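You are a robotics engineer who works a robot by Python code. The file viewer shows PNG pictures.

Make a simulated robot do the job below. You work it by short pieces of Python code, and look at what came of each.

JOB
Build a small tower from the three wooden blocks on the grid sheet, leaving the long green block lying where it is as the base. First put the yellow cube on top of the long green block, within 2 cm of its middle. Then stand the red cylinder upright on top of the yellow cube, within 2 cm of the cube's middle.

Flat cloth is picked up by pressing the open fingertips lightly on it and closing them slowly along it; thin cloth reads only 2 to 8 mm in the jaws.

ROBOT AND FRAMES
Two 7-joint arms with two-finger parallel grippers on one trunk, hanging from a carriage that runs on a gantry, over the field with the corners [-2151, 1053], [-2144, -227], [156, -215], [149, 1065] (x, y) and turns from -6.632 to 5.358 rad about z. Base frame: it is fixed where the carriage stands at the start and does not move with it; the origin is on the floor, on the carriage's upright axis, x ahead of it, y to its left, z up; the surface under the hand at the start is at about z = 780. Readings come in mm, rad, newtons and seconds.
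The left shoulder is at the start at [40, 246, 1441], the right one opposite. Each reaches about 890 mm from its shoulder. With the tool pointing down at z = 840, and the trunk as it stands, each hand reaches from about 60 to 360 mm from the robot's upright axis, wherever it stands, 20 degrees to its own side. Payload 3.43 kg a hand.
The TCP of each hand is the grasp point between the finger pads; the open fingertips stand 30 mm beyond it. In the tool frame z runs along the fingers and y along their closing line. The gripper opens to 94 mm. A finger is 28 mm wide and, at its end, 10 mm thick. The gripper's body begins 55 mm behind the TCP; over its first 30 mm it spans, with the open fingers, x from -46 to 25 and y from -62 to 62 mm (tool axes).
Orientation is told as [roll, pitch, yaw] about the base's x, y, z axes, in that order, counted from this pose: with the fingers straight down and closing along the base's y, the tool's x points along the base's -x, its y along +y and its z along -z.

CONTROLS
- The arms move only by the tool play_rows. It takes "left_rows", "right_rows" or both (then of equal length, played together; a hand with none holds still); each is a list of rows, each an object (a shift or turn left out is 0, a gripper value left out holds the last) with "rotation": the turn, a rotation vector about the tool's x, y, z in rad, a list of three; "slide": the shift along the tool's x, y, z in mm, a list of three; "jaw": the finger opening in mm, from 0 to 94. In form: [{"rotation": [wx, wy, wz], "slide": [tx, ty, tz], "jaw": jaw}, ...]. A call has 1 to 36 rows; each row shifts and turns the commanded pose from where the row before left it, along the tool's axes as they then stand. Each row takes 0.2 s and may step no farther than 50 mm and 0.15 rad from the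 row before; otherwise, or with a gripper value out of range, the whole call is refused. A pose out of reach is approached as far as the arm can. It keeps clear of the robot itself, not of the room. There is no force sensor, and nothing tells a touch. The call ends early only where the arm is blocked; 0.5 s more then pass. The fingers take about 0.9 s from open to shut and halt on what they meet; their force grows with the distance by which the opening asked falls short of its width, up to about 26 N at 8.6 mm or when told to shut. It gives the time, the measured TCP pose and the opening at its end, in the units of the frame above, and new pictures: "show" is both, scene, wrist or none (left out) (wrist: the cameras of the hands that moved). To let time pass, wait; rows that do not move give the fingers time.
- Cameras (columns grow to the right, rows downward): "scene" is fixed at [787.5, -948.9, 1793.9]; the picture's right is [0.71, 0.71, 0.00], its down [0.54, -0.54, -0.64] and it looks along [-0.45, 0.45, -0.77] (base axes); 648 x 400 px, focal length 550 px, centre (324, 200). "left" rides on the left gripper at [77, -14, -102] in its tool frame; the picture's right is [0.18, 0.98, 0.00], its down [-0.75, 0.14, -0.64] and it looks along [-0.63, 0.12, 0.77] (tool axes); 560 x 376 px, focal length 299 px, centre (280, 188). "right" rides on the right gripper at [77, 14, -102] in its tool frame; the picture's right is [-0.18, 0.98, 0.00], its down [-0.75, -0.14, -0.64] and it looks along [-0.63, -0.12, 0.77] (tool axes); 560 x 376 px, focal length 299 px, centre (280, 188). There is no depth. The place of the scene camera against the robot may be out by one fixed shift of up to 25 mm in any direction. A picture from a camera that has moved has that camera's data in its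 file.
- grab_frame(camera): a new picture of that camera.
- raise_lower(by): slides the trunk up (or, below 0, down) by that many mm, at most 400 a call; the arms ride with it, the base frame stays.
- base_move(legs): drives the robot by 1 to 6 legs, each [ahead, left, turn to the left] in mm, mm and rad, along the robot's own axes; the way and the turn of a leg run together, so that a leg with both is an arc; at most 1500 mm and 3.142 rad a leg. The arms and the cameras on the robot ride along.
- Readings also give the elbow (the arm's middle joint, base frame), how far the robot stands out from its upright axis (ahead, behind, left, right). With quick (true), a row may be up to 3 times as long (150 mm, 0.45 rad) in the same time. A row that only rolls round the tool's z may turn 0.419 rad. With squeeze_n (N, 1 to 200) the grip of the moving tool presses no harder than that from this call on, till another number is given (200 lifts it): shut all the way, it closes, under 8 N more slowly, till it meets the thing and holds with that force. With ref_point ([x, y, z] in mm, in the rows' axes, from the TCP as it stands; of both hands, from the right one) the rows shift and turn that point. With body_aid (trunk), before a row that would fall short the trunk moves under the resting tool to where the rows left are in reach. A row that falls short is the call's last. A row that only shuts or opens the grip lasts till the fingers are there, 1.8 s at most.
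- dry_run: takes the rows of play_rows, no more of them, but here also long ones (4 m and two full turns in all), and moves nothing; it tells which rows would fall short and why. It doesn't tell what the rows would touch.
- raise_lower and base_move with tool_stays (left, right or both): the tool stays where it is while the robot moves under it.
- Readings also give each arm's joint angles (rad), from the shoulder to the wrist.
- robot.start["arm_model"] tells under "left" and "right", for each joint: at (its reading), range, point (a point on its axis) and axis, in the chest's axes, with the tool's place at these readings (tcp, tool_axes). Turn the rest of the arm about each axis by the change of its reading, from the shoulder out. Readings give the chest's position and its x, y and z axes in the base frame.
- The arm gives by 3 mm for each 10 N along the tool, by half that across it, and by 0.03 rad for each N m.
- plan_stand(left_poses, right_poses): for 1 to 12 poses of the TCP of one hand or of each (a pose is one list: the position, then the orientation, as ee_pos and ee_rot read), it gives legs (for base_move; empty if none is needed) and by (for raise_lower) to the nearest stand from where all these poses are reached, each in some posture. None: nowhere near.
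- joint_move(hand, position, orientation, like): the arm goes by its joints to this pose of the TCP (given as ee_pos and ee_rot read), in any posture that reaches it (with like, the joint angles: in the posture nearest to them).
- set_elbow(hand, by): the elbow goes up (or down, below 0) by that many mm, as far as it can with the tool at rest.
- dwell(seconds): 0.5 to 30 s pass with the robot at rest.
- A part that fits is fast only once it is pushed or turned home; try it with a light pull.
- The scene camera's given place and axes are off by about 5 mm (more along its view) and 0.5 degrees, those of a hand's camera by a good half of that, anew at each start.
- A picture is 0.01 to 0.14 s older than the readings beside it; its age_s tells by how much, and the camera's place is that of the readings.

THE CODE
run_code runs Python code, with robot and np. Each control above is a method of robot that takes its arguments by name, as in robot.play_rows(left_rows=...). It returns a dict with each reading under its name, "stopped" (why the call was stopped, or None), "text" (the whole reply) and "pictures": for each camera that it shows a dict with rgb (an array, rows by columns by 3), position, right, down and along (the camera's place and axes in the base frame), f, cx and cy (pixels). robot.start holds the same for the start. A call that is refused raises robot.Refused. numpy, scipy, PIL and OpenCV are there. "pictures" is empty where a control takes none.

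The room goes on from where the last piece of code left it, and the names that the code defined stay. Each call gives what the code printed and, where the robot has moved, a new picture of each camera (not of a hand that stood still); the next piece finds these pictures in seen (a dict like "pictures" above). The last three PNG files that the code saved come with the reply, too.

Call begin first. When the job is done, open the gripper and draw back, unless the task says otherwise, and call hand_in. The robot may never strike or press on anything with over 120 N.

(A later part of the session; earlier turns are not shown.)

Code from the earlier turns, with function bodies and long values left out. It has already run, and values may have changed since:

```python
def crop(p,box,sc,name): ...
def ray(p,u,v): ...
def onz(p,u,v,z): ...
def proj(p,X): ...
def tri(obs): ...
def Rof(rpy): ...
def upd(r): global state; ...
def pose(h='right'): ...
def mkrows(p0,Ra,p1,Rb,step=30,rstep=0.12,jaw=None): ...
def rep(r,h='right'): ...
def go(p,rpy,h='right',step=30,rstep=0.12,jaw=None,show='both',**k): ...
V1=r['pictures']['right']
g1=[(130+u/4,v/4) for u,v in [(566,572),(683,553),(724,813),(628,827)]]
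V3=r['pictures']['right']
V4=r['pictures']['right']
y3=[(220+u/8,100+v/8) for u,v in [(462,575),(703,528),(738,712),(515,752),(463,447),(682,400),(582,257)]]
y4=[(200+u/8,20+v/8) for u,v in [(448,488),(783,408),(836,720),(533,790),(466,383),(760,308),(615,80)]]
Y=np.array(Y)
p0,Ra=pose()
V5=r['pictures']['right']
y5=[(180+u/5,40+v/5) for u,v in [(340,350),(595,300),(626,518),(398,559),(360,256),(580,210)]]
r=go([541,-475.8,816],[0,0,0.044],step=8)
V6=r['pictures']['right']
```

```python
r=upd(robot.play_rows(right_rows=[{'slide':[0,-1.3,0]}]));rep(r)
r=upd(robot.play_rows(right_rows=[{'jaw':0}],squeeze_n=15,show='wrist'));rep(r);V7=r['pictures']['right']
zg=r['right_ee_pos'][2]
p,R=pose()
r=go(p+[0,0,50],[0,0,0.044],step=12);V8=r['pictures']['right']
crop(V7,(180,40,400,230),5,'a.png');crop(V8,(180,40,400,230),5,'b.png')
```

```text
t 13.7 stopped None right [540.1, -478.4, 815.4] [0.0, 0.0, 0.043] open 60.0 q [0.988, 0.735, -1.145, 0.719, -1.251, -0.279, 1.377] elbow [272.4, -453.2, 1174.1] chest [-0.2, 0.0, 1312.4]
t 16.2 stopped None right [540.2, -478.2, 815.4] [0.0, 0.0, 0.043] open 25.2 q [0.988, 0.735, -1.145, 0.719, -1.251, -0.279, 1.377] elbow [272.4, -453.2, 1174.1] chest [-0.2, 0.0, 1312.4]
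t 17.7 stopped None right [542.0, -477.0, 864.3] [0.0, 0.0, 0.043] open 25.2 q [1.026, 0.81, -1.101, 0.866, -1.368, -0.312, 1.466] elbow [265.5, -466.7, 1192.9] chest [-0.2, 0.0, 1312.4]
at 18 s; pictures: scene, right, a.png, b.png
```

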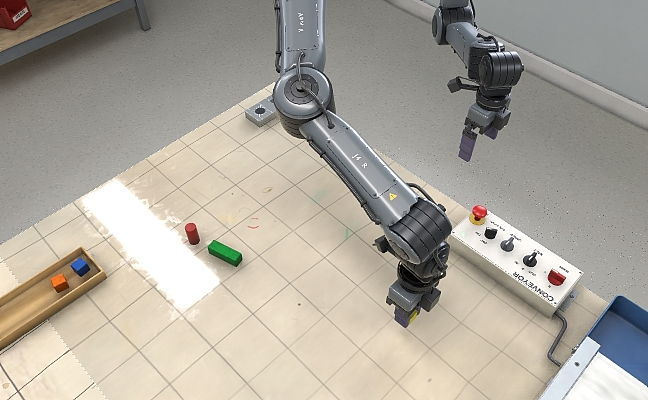

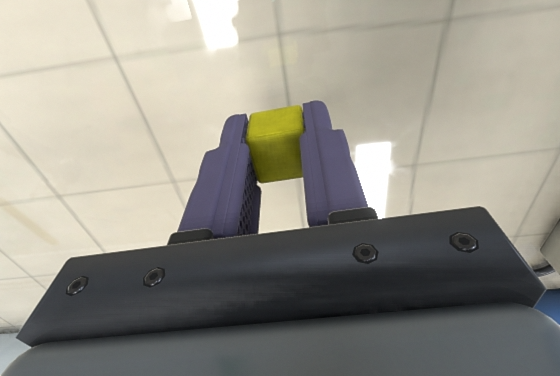

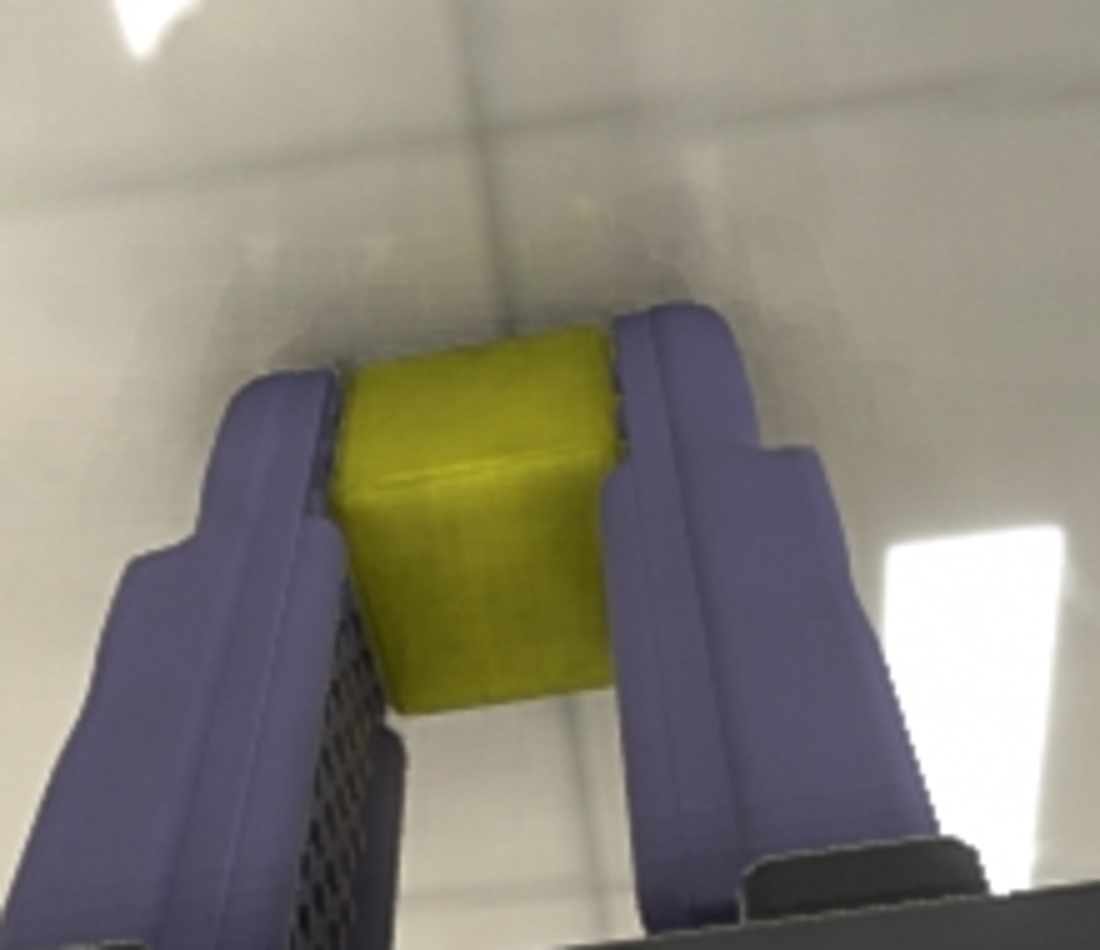

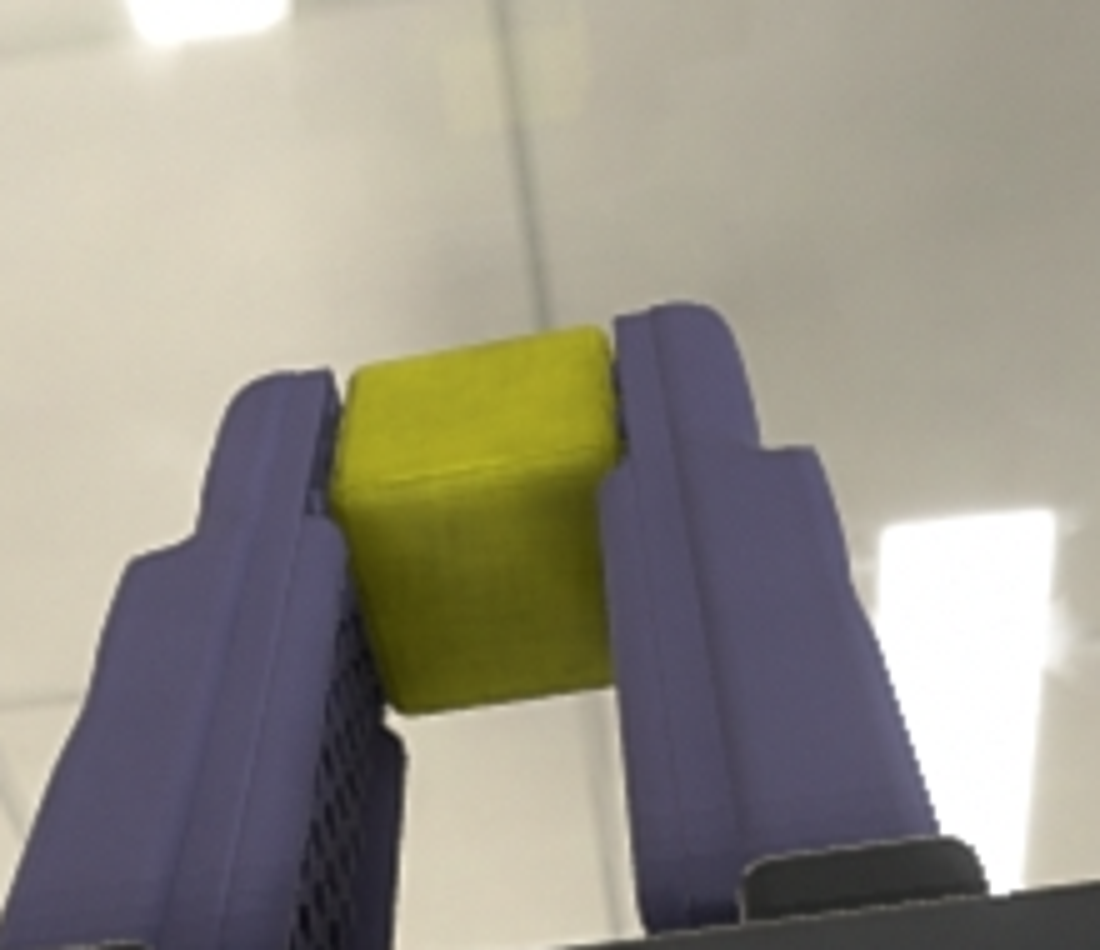

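```python
r=go([520,-485,900],[0,0,0.044],step=20,show='none')
p0,Ra=pose()
print(robot.dry_run(right_rows=mkrows(p0,Ra,[151,-620.3,885],Rof([0,0,0.262])))['text'])
r=go([151,-620.3,885],[0,0,0.262],step=25);V9=r['pictures']['right']
crop(V9,(170,0,390,190),5,'a.png')
```

```text
t 18.7 stopped None right [518.5, -485.6, 898.7] [0.0, 0.0, 0.043] open 25.2 q [1.124, 0.96, -1.278, 1.11, -1.386, -0.188, 1.625] elbow [242.7, -505.0, 1226.0] chest [0.3, -0.1, 1308.6]
every row is in reach
t 22.3 stopped None right [151.3, -619.8, 884.9] [-0.002, -0.001, 0.258] open 0.2 q [0.707, 1.934, -1.623, 1.89, -0.658, 0.021, 1.272] elbow [-20.8, -573.2, 1375.2] chest [-0.9, 0.4, 1310.0]
at 22 s; pictures: scene, right, a.png
```

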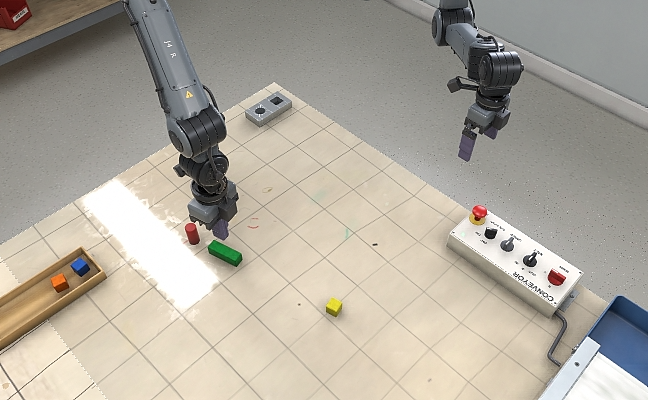

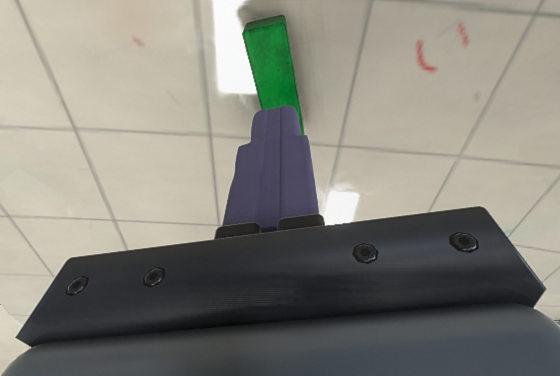

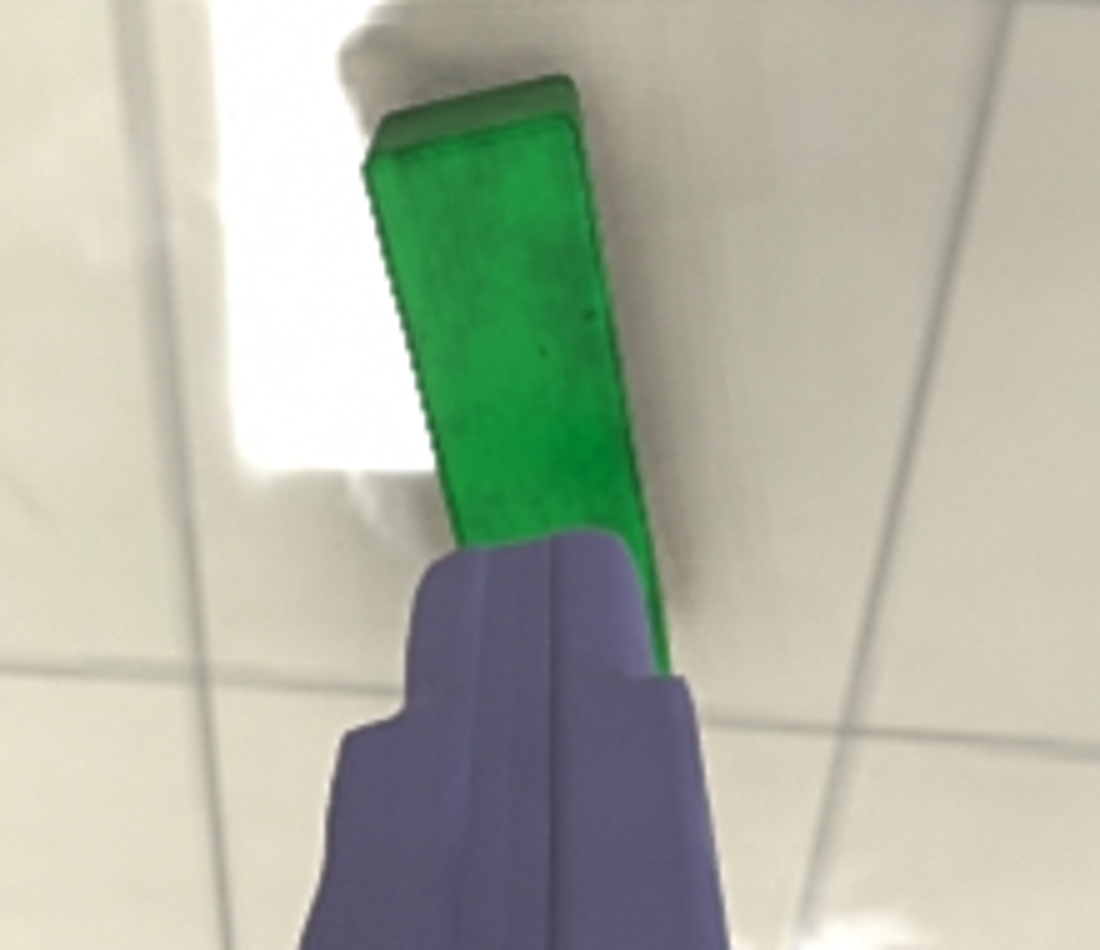

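```python
S9=r['pictures']['scene']
crop(S9,(308,282,358,332),12,'c.png')
c=onz(S9,333.5,304.5,805);print(c)
r=upd(robot.play_rows(right_rows=[{'jaw':70}],squeeze_n=200));rep(r)
r=go([c[0]-70,c[1],895],[0,0,0.1],step=25);V10=r['pictures']['right']
crop(V10,(220,100,370,220),8,'a.png')
```

```text
[ 413.845 -545.82   805.   ]
t 23.4 stopped None right [151.8, -620.1, 884.8] [-0.002, -0.001, 0.258] open 69.6 q [0.707, 1.932, -1.621, 1.887, -0.66, 0.023, 1.272] elbow [-20.8, -573.2, 1375.2] chest [-0.9, 0.4, 1310.0]
t 25.7 stopped None right [345.2, -543.6, 895.1] [0.007, 0.002, 0.106] open 69.6 q [0.841, 1.491, -1.26, 1.702, -1.164, -0.099, 1.648] elbow [86.6, -581.4, 1279.3] chest [-1.0, 0.4, 1310.0]
at 26 s; pictures: scene, right, c.png, a.png
```

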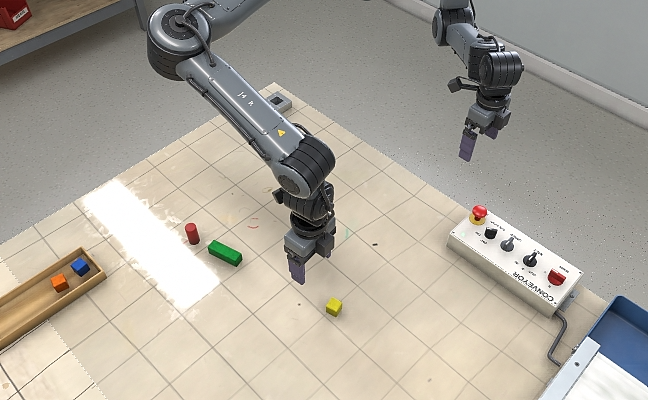

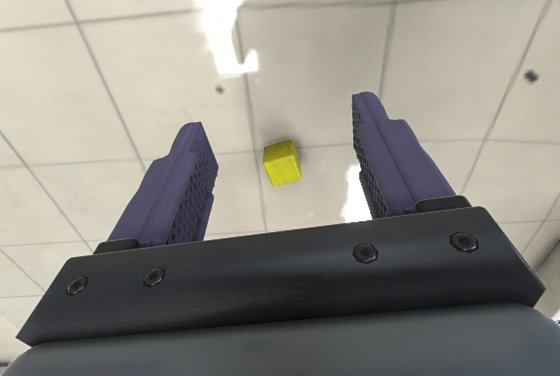

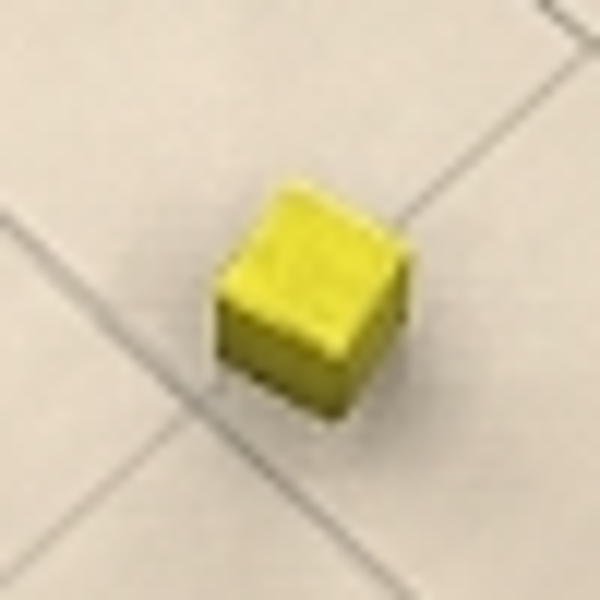

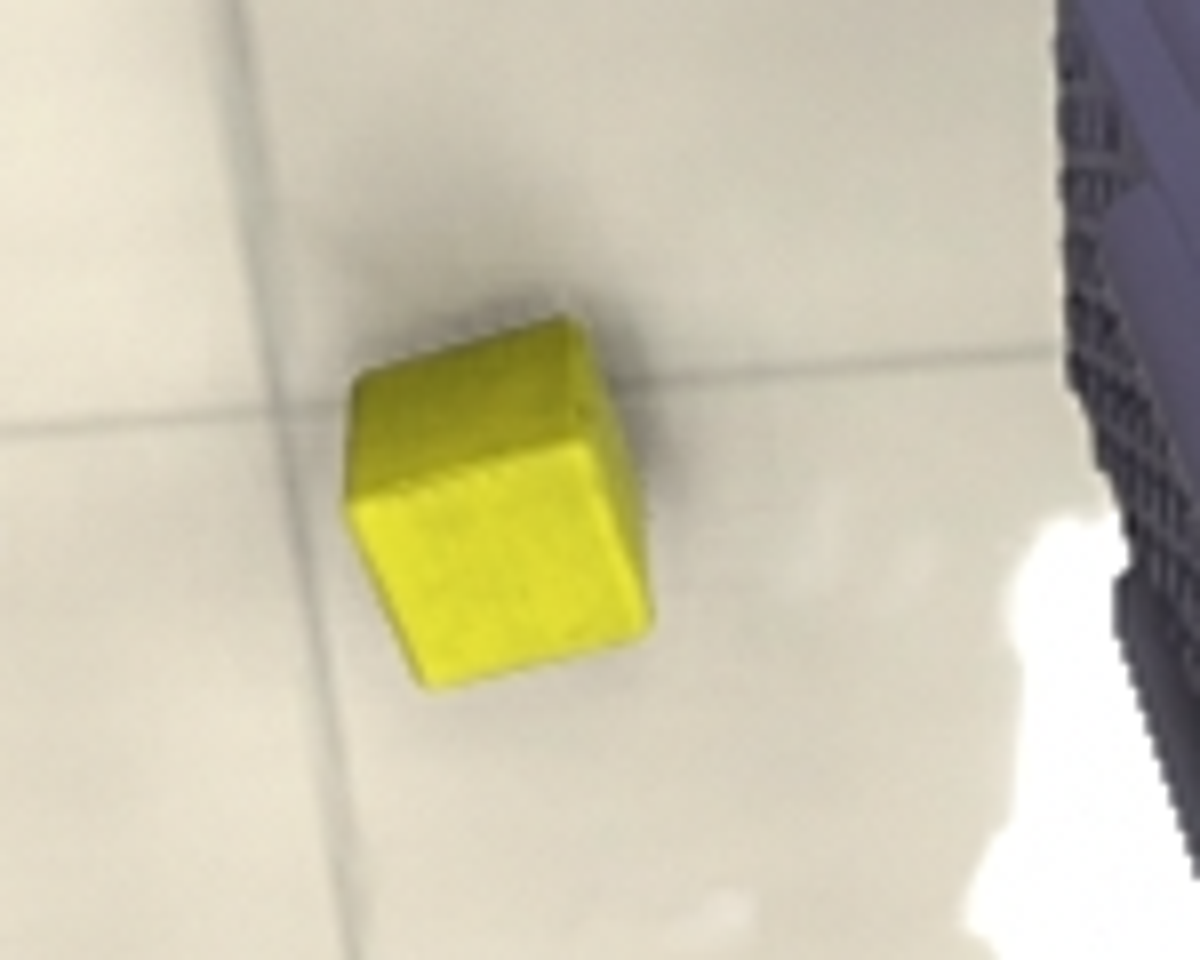

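```python
y10=[(220+u/8,100+v/8) for u,v in [(345,502),(585,438),(656,632),(425,694)]]
Y=np.array([onz(V10,*q,809.5) for q in y10]);print(Y,Y.mean(0))
def heading(Y):
    a=(Y[3]-Y[0])+(Y[2]-Y[1]); b=(Y[1]-Y[0])+(Y[2]-Y[3])
    return np.arctan2(a[1],a[0]),np.arctan2(b[1],b[0])-np.pi/2
print(heading(Y));yaw=np.mean(heading(Y))
c=Y.mean(0)+5.5*np.array([np.cos(.1),np.sin(.1),0])
r=go([c[0],c[1],870],[0,0,yaw],step=20,show='none')
r=go([c[0],c[1],842],[0,0,yaw],step=12,jaw=60);V11=r['pictures']['right']
crop(V11,(180,40,400,230),5,'a.png')
```

```text
[[ 397.871 -560.535  809.5  ]
 [ 392.598 -537.403  809.5  ]
 [ 416.124 -531.589  809.5  ]
 [ 422.069 -555.222  809.5  ]] [ 407.166 -546.187  809.5  ]
(np.float64(0.22905455288739504), np.float64(0.2354285974537551))
t 26.9 stopped None right [413.0, -547.8, 871.4] [-0.001, 0.003, 0.23] open 69.6 q [0.909, 1.265, -1.269, 1.4, -1.21, -0.129, 1.424] elbow [150.1, -559.1, 1242.4] chest [0.0, -0.8, 1315.3]
t 27.9 stopped None right [410.8, -546.4, 840.7] [-0.001, 0.003, 0.23] open 59.3 q [0.866, 1.225, -1.285, 1.346, -1.147, -0.133, 1.4] elbow [153.9, -554.9, 1226.4] chest [0.0, -0.7, 1315.3]
at 28 s; pictures: scene, right, a.png
```

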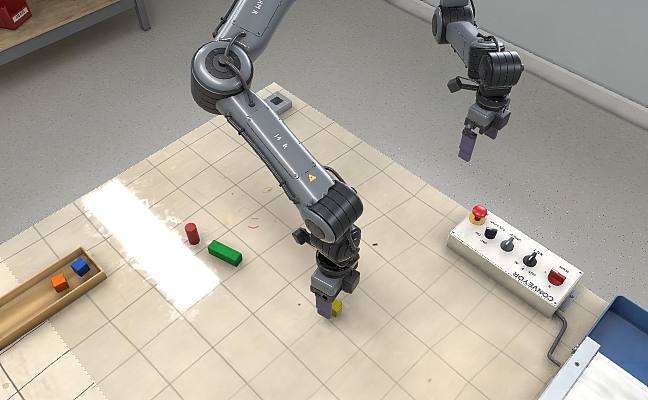

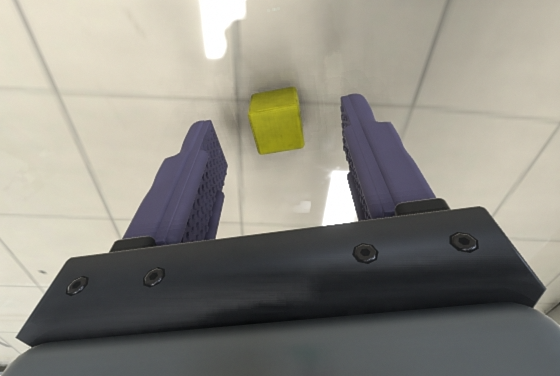

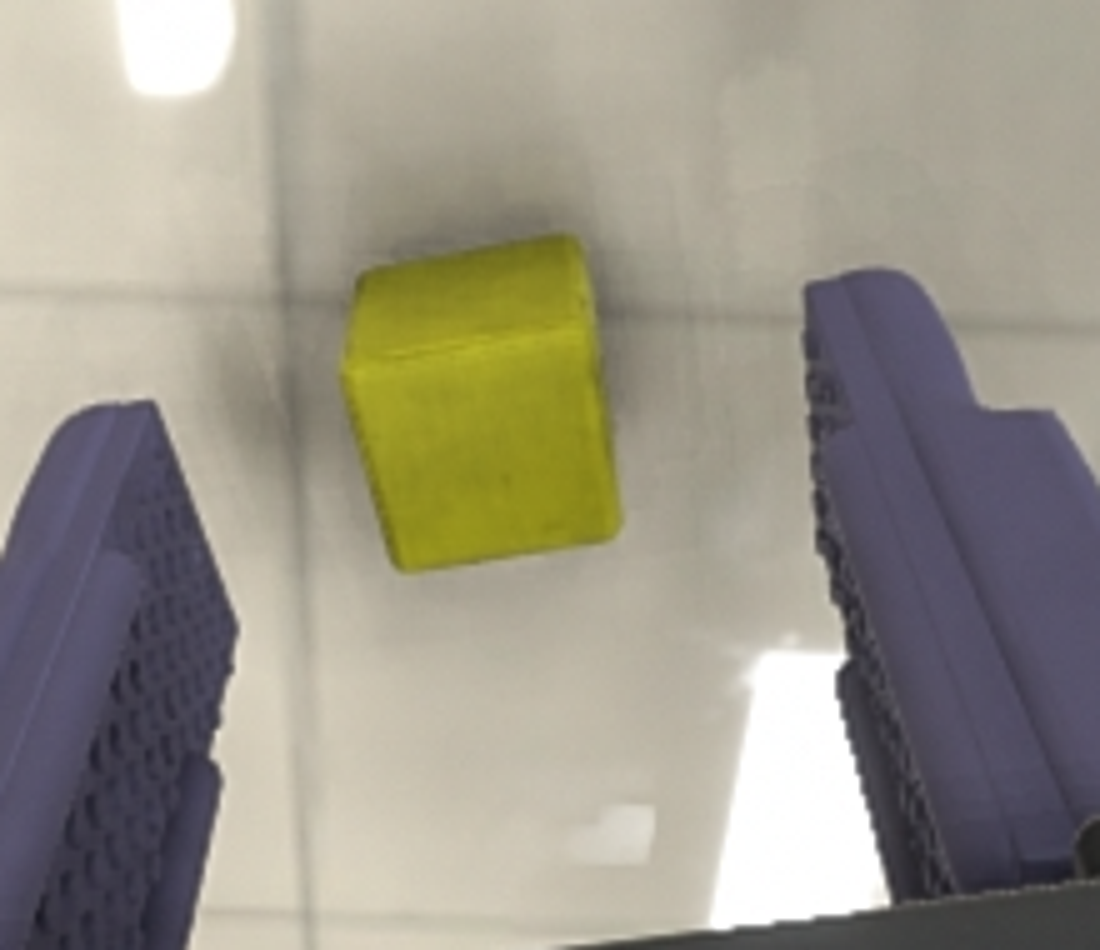

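```python
r=upd(robot.play_rows(right_rows=[{'slide':[-0.3,-0.1,7]}]*4+[{}],show='both'));rep(r);V12=r['pictures']['right']
crop(V12,(180,40,400,230),5,'a.png')
```

```text
t 29.4 stopped None right [413.4, -545.6, 814.4] [-0.001, 0.003, 0.23] open 59.3 q [0.833, 1.176, -1.299, 1.272, -1.093, -0.131, 1.367] elbow [160.7, -549.6, 1217.0] chest [0.0, -0.8, 1315.2]
at 29 s; pictures: scene, right, a.png
```

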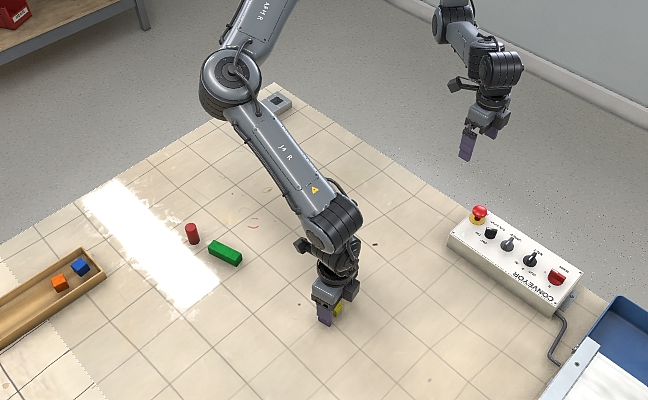

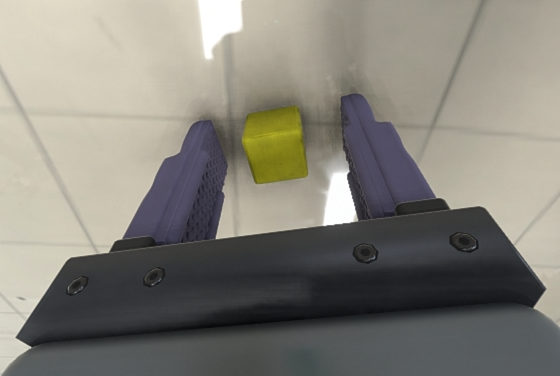

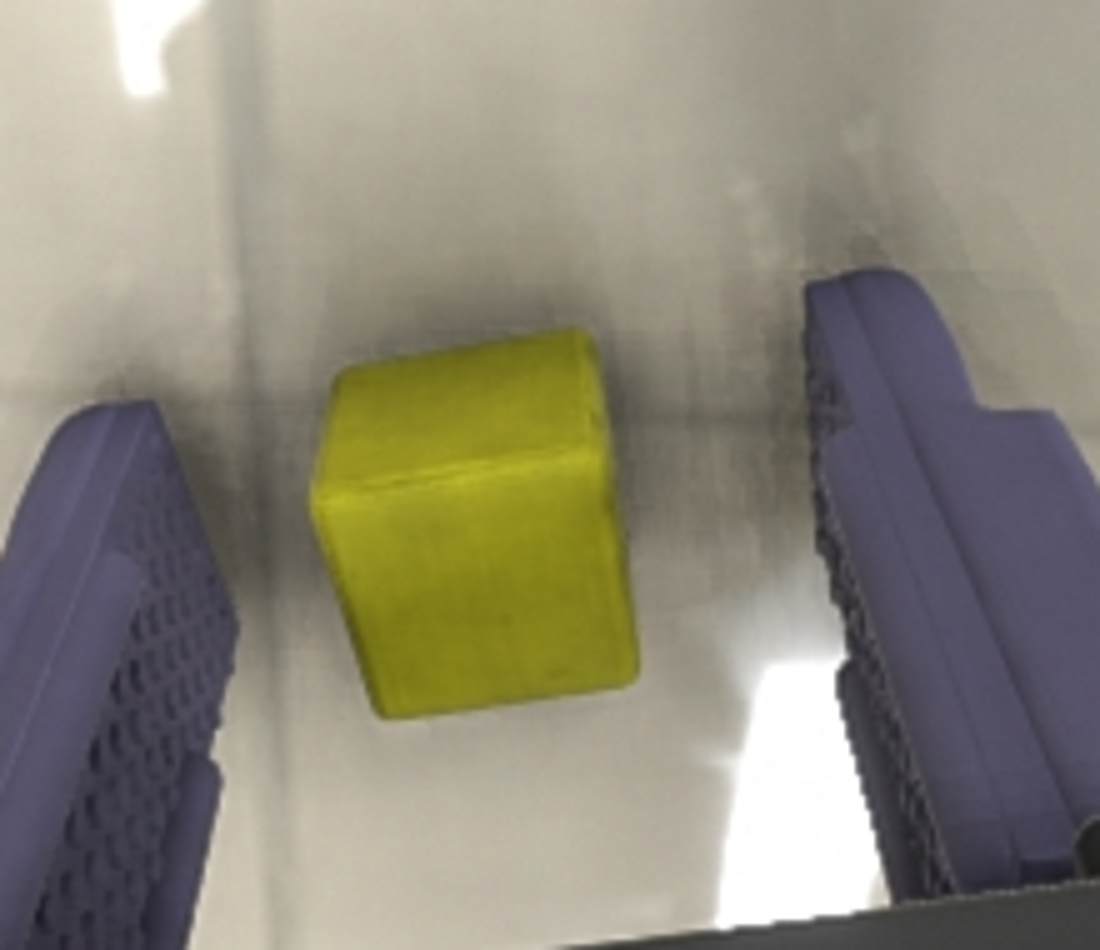

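```python
r=upd(robot.play_rows(right_rows=[{'slide':[0,-0.8,1.2]},{}]));rep(r)
r=upd(robot.play_rows(right_rows=[{'jaw':0},{},{}],squeeze_n=200,show='wrist'));rep(r);V13=r['pictures']['right']
zg=r['right_ee_pos'][2]
r=upd(robot.play_rows(right_rows=[{'slide':[0,0,-5]}]*3+[{}]));rep(r)
r=upd(robot.dwell(seconds=2));rep(r)
V14=robot.grab_frame(camera='right')['pictures']['right']
crop(V13,(180,40,400,230),5,'a.png');crop(V14,(180,40,400,230),5,'b.png')
```

```text
t 29.9 stopped None right [412.1, -546.8, 812.6] [-0.001, 0.003, 0.228] open 59.3 q [0.831, 1.176, -1.299, 1.269, -1.089, -0.129, 1.365] elbow [159.6, -545.0, 1215.0] chest [-0.1, -0.8, 1315.2]
t 31.2 stopped None right [412.2, -546.7, 812.5] [-0.001, 0.003, 0.228] open 24.8 q [0.829, 1.176, -1.299, 1.267, -1.089, -0.129, 1.365] elbow [159.6, -545.0, 1215.0] chest [0.0, -0.8, 1315.2]
t 32.3 stopped None right [413.2, -547.1, 827.7] [-0.001, 0.003, 0.228] open 24.8 q [0.845, 1.201, -1.285, 1.304, -1.122, -0.133, 1.379] elbow [155.5, -550.5, 1220.1] chest [0.0, -0.8, 1315.2]
t 34.3 stopped None right [413.2, -547.1, 827.7] [-0.001, 0.003, 0.228] open 24.8 q [0.845, 1.201, -1.285, 1.304, -1.122, -0.133, 1.379] elbow [155.5, -550.5, 1220.1] chest [0.0, -0.8, 1315.2]
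at 34 s; pictures: scene, right, a.png, b.png
```

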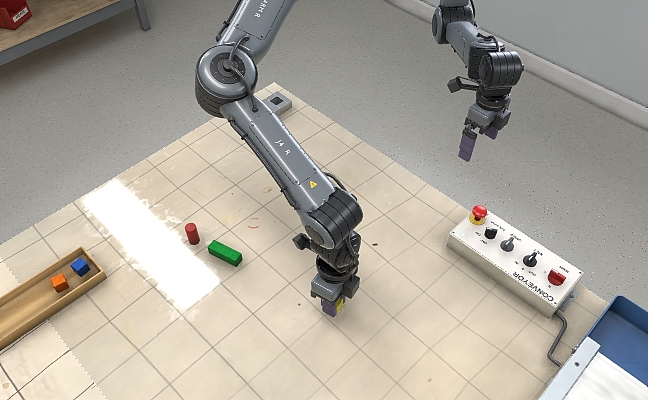

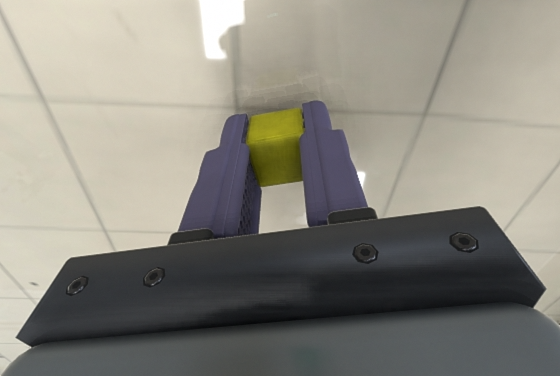

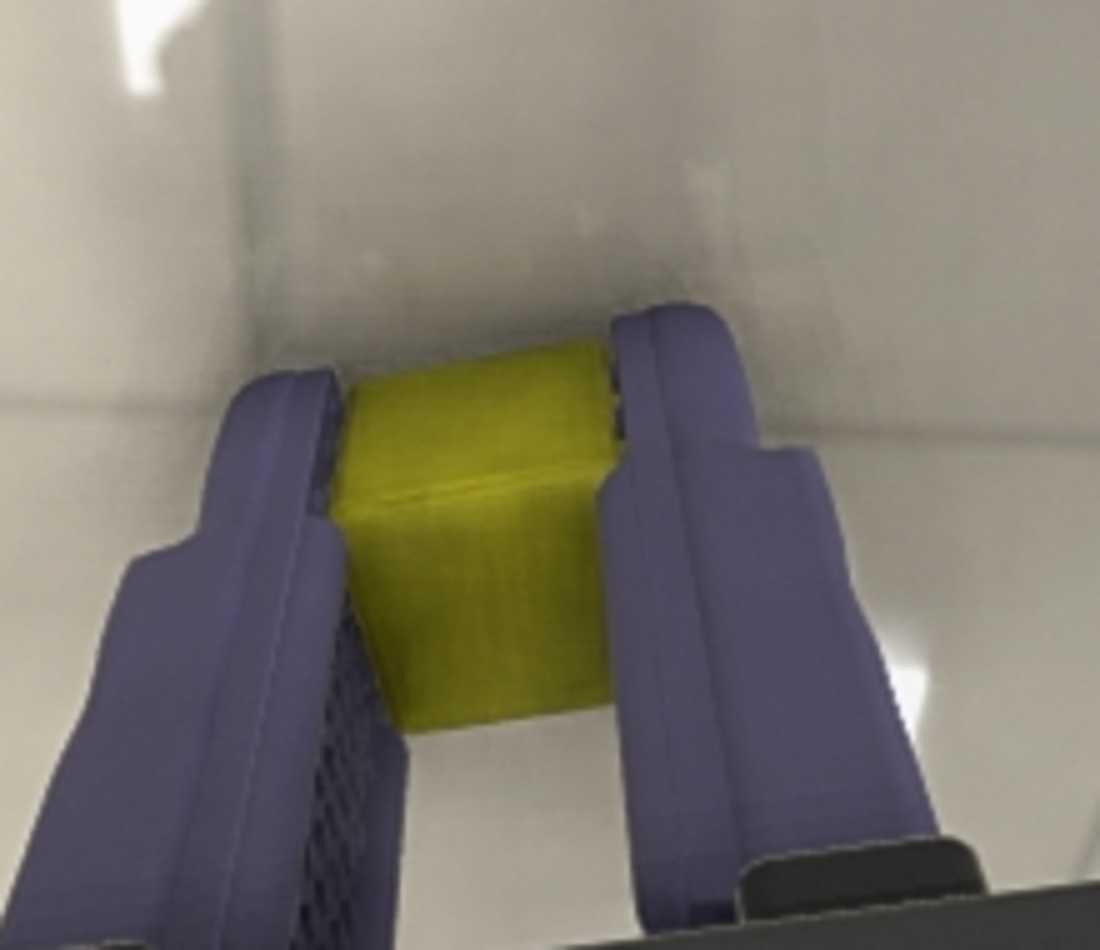

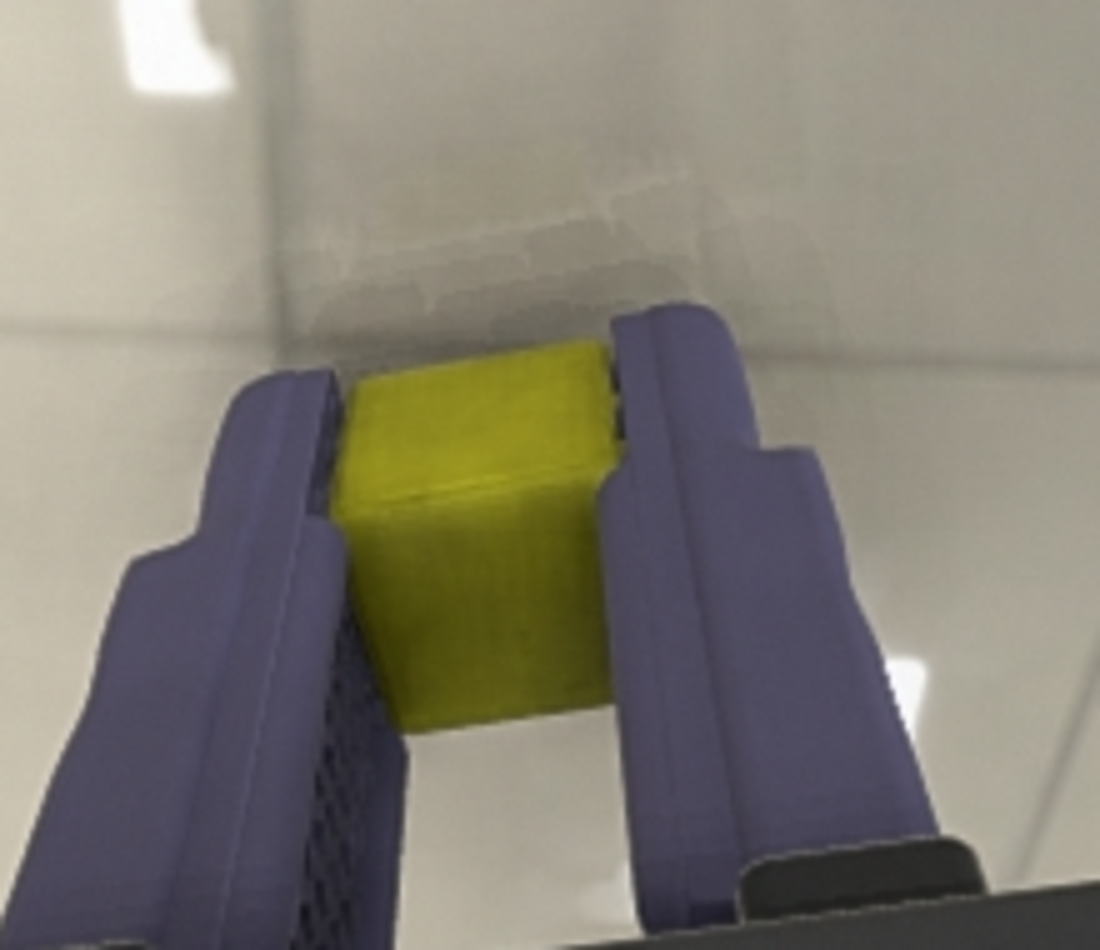

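```python
for tgt in ([330,-570,835],[250,-593,850],[151,-620.3,858]):
    r=go(tgt,[0,0,0.262],step=12)
    if r['right_opening']<22: print('LOST');break
V15=r['pictures']['right']
crop(V15,(170,20,390,210),5,'a.png')
crop(r['pictures']['scene'],(180,200,270,280),10,'b.png')
```

```text
t 36.4 stopped None right [330.2, -570.1, 834.6] [0.001, -0.007, 0.262] open 24.8 q [0.698, 1.442, -1.297, 1.56, -0.969, -0.091, 1.382] elbow [93.4, -578.6, 1263.4] chest [0.1, -0.7, 1315.2]
t 38.5 stopped None right [249.6, -593.5, 849.2] [-0.004, 0.002, 0.264] open 24.8 q [0.6, 1.672, -1.36, 1.745, -0.813, -0.042, 1.377] elbow [42.2, -586.3, 1313.7] chest [-0.2, -0.9, 1306.2]
t 40.7 stopped None right [150.8, -618.1, 859.1] [-0.004, 0.002, 0.264] open 24.8 q [0.623, 1.861, -1.628, 1.84, -0.569, 0.005, 1.281] elbow [-0.5, -581.8, 1366.0] chest [0.2, 1.0, 1311.3]
at 41 s; pictures: scene, right, a.png, b.png
```

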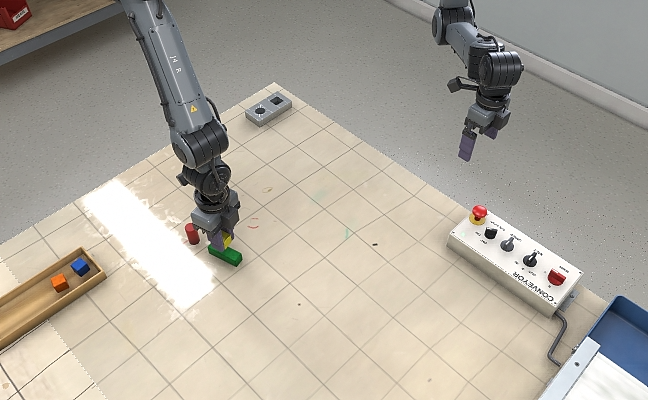

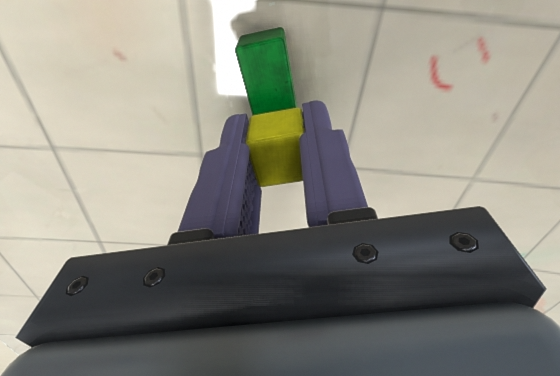

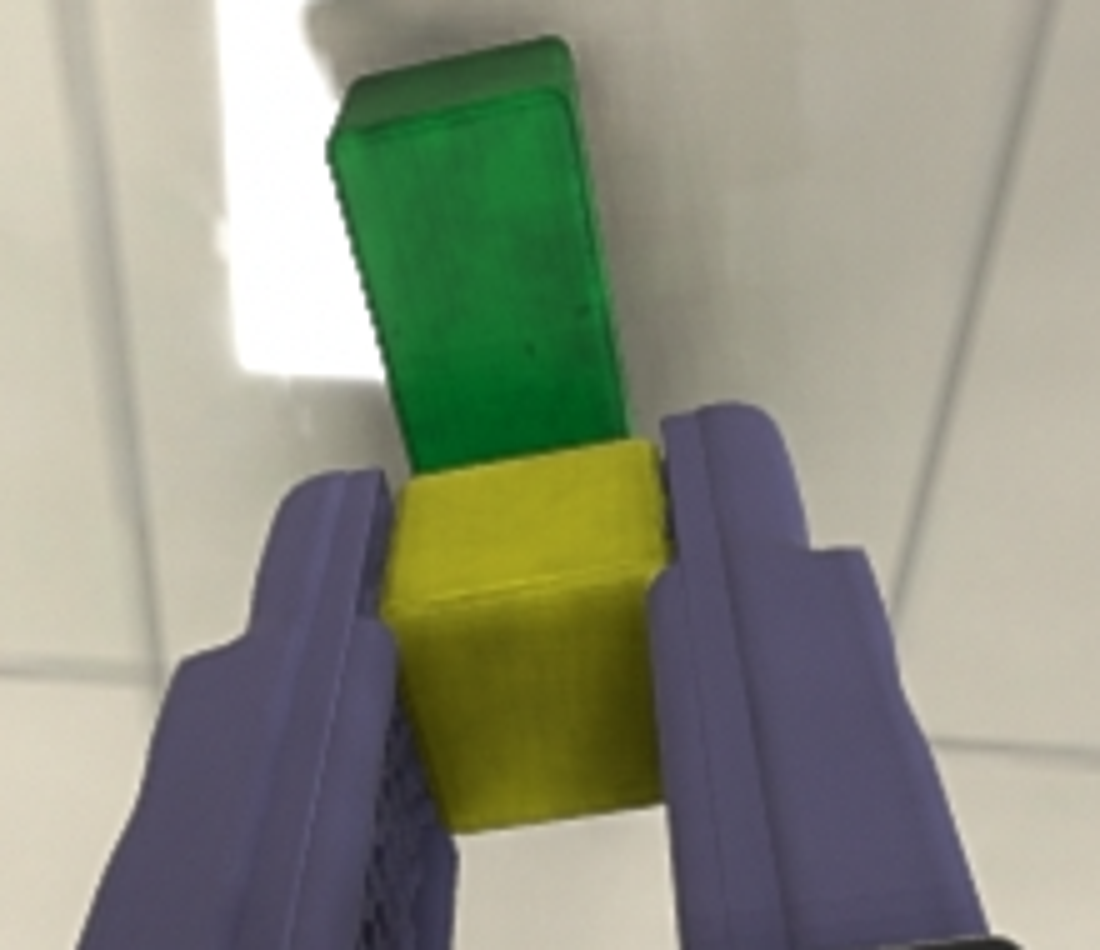

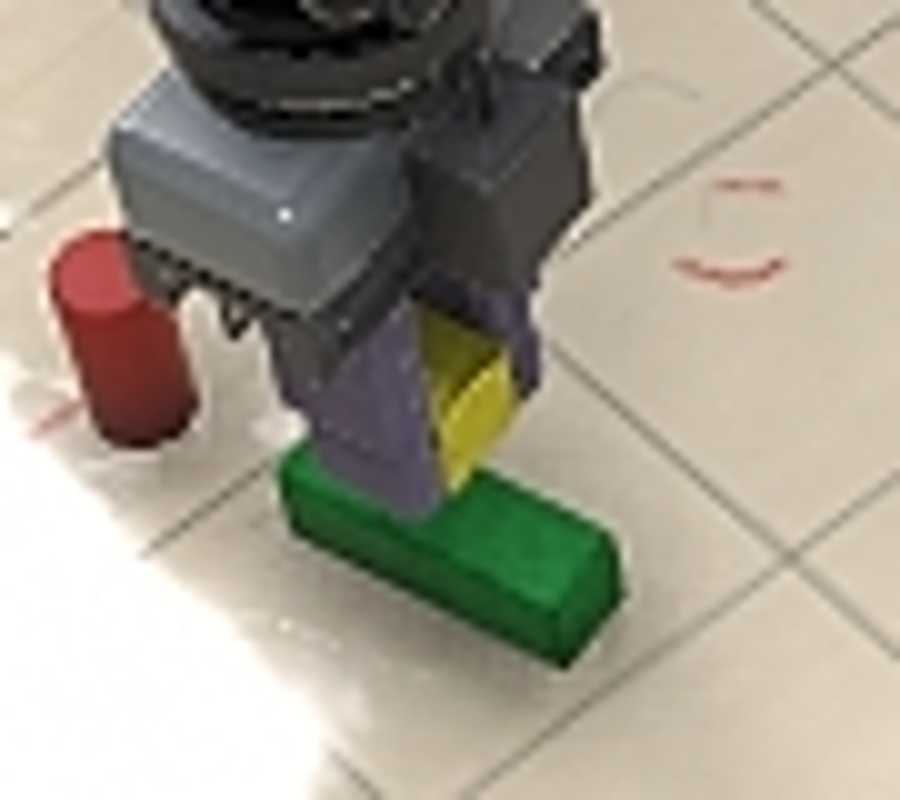

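```python
p,R=pose()
def intool(V,u,v,zt):
    o,d=ray(V,u,v); o=R.T@(o-p); d=R.T@d
    return o+d*(zt-o[2])/d[2]
f=lambda u,v:(170+u/5,20+v/5)
print('cube top',[intool(V15,*f(*q),2.9) for q in [(382,612),(672,562),(452,836)]])
print('cube bot',[intool(V15,*f(*q),27.9) for q in [(408,478),(652,437)]])
zt=p[2]-809.6
print('green top',[intool(V15,*f(*q),zt) for q in [(326,140),(578,85),(412,472),(628,436)]])
print('green base',[onz(V15,*f(*q),809.6) for q in [(326,140),(578,85),(412,472),(628,436)]])
print('green bottom',[onz(V15,*f(*q),784.6) for q in [(350,80),(566,33)]])
print(tri([(V1,*g1[0]),(V15,*f(326,140))]),tri([(V1,*g1[1]),(V15,*f(578,85))]))
```

```text
cube top [array([ 17.817, -10.328,   2.9  ]), array([18.027, 13.133,  2.9  ]), array([ -5.994, -10.073,   2.9  ])]
cube bot [array([ 17.099, -10.238,  27.9  ]), array([16.943, 12.721, 27.9  ])]
green top [array([ 41.982, -13.561,  49.5  ]), array([42.292, 10.589, 49.5  ]), array([  7.639, -13.785,  49.5  ]), array([ 7.434,  9.921, 49.5  ])]
green base [array([ 113.805, -642.38 ,  809.6  ]), array([ 107.176, -619.13 ,  809.6  ]), array([ 147.014, -633.622,  809.6  ]), array([ 140.98 , -610.682,  809.6  ])]
green bottom [array([ 114.373, -642.797,  784.6  ]), array([ 108.01 , -620.069,  784.6  ])]
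(array([ 115.23 , -643.009,  804.356]), [array([-0.,  0.]), array([ 0., -0.])]) (array([ 108.166, -619.167,  805.467]), [array([ 0.2, -0. ]), array([-0.4,  0.1])])
at 41 s; pictures: none, as the robot has not moved
```

```python
r=upd(robot.play_rows(right_rows=[{'slide':[-1,-3,2]}]+[{'slide':[0,0,5]}]*3+[{}],show='both'));rep(r);V16=r['pictures']['right']
crop(V16,(170,20,390,210),5,'a.png')
crop(r['pictures']['scene'],(180,200,270,280),10,'b.png')
```

```text
t 41.9 stopped None right [153.1, -622.0, 841.9] [-0.004, 0.002, 0.264] open 24.8 q [0.613, 1.813, -1.646, 1.789, -0.539, 0.007, 1.279] elbow [8.3, -585.4, 1352.8] chest [0.2, 1.0, 1311.3]
at 42 s; pictures: scene, right, a.png, b.png
```

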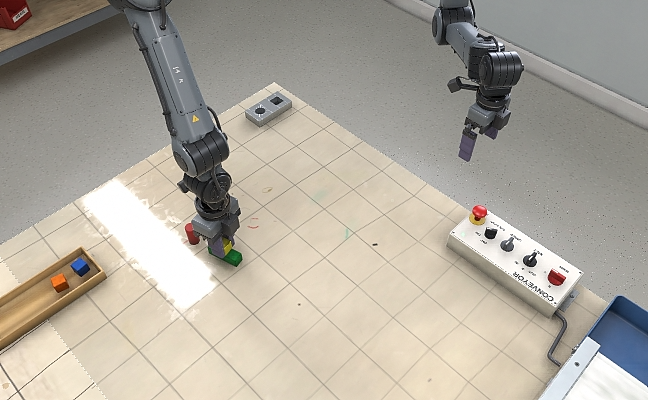

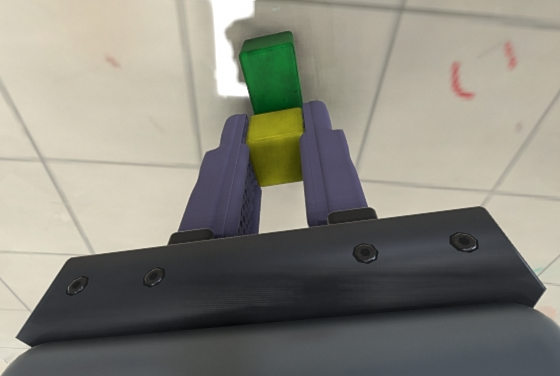

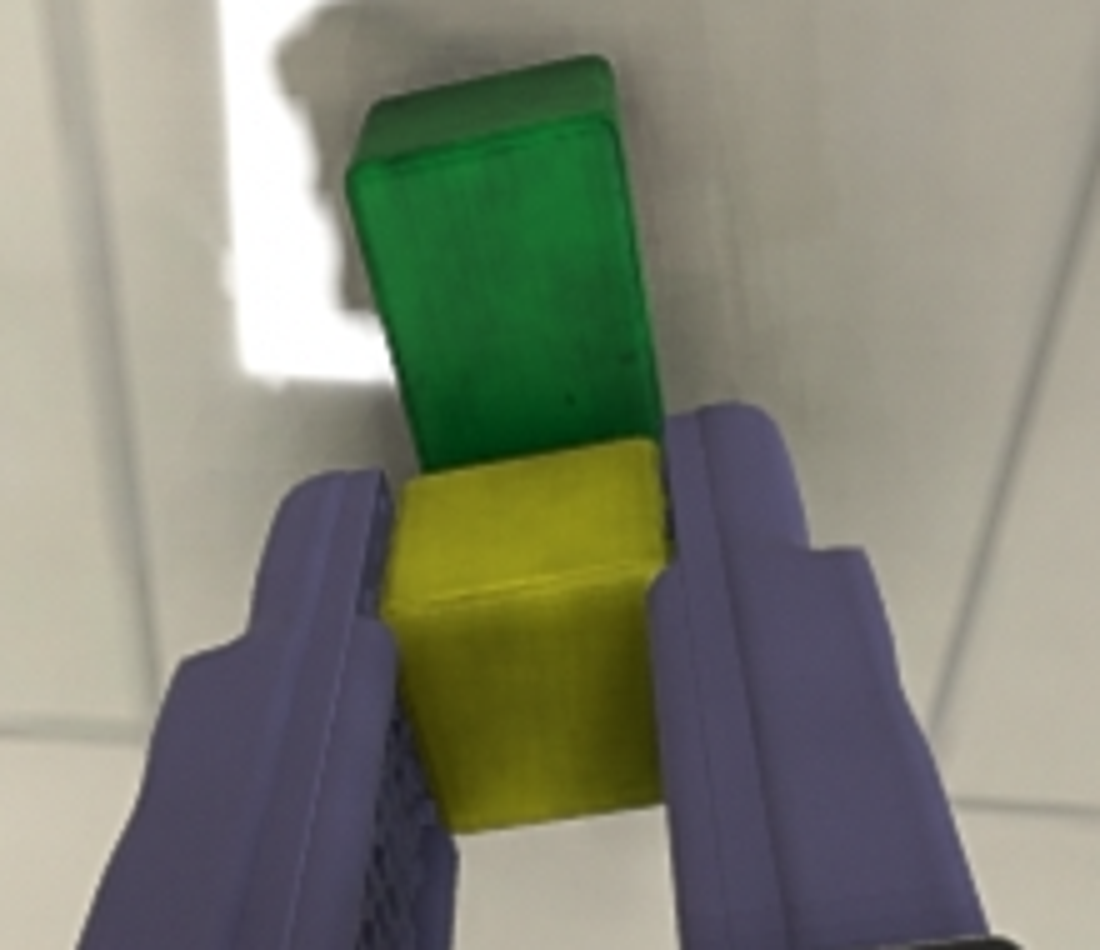

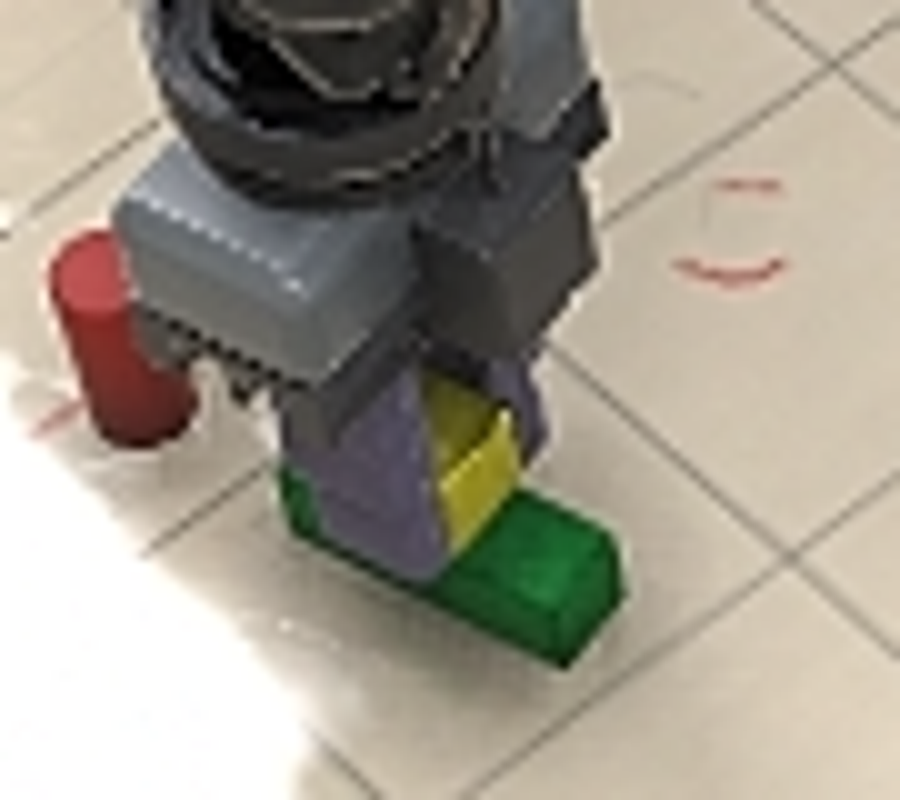

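```python
p,R=pose();zt=p[2]-809.6
print('green top',[intool(V16,*f(*q),zt) for q in [(345,172),(620,112),(422,472),(664,420)]])
r=upd(robot.play_rows(right_rows=[{'slide':[0,0.7,1.5]},{'slide':[0,0,1.5]},{'slide':[0,0,1.4]},{},{}],show='both'));rep(r);V17=r['pictures']['right']
crop(V17,(170,20,390,210),5,'a.png')
```

```text
green top [array([44.895, -9.03 , 32.3  ]), array([45.218, 14.534, 32.3  ]), array([17.039, -9.199, 32.3  ]), array([17.944, 14.416, 32.3  ])]
t 43.0 stopped None right [153.4, -622.5, 836.8] [-0.004, 0.002, 0.264] open 24.8 q [0.609, 1.803, -1.651, 1.78, -0.531, 0.005, 1.281] elbow [12.0, -582.5, 1347.6] chest [0.2, 1.0, 1311.3]
at 43 s; pictures: scene, right, a.png
```

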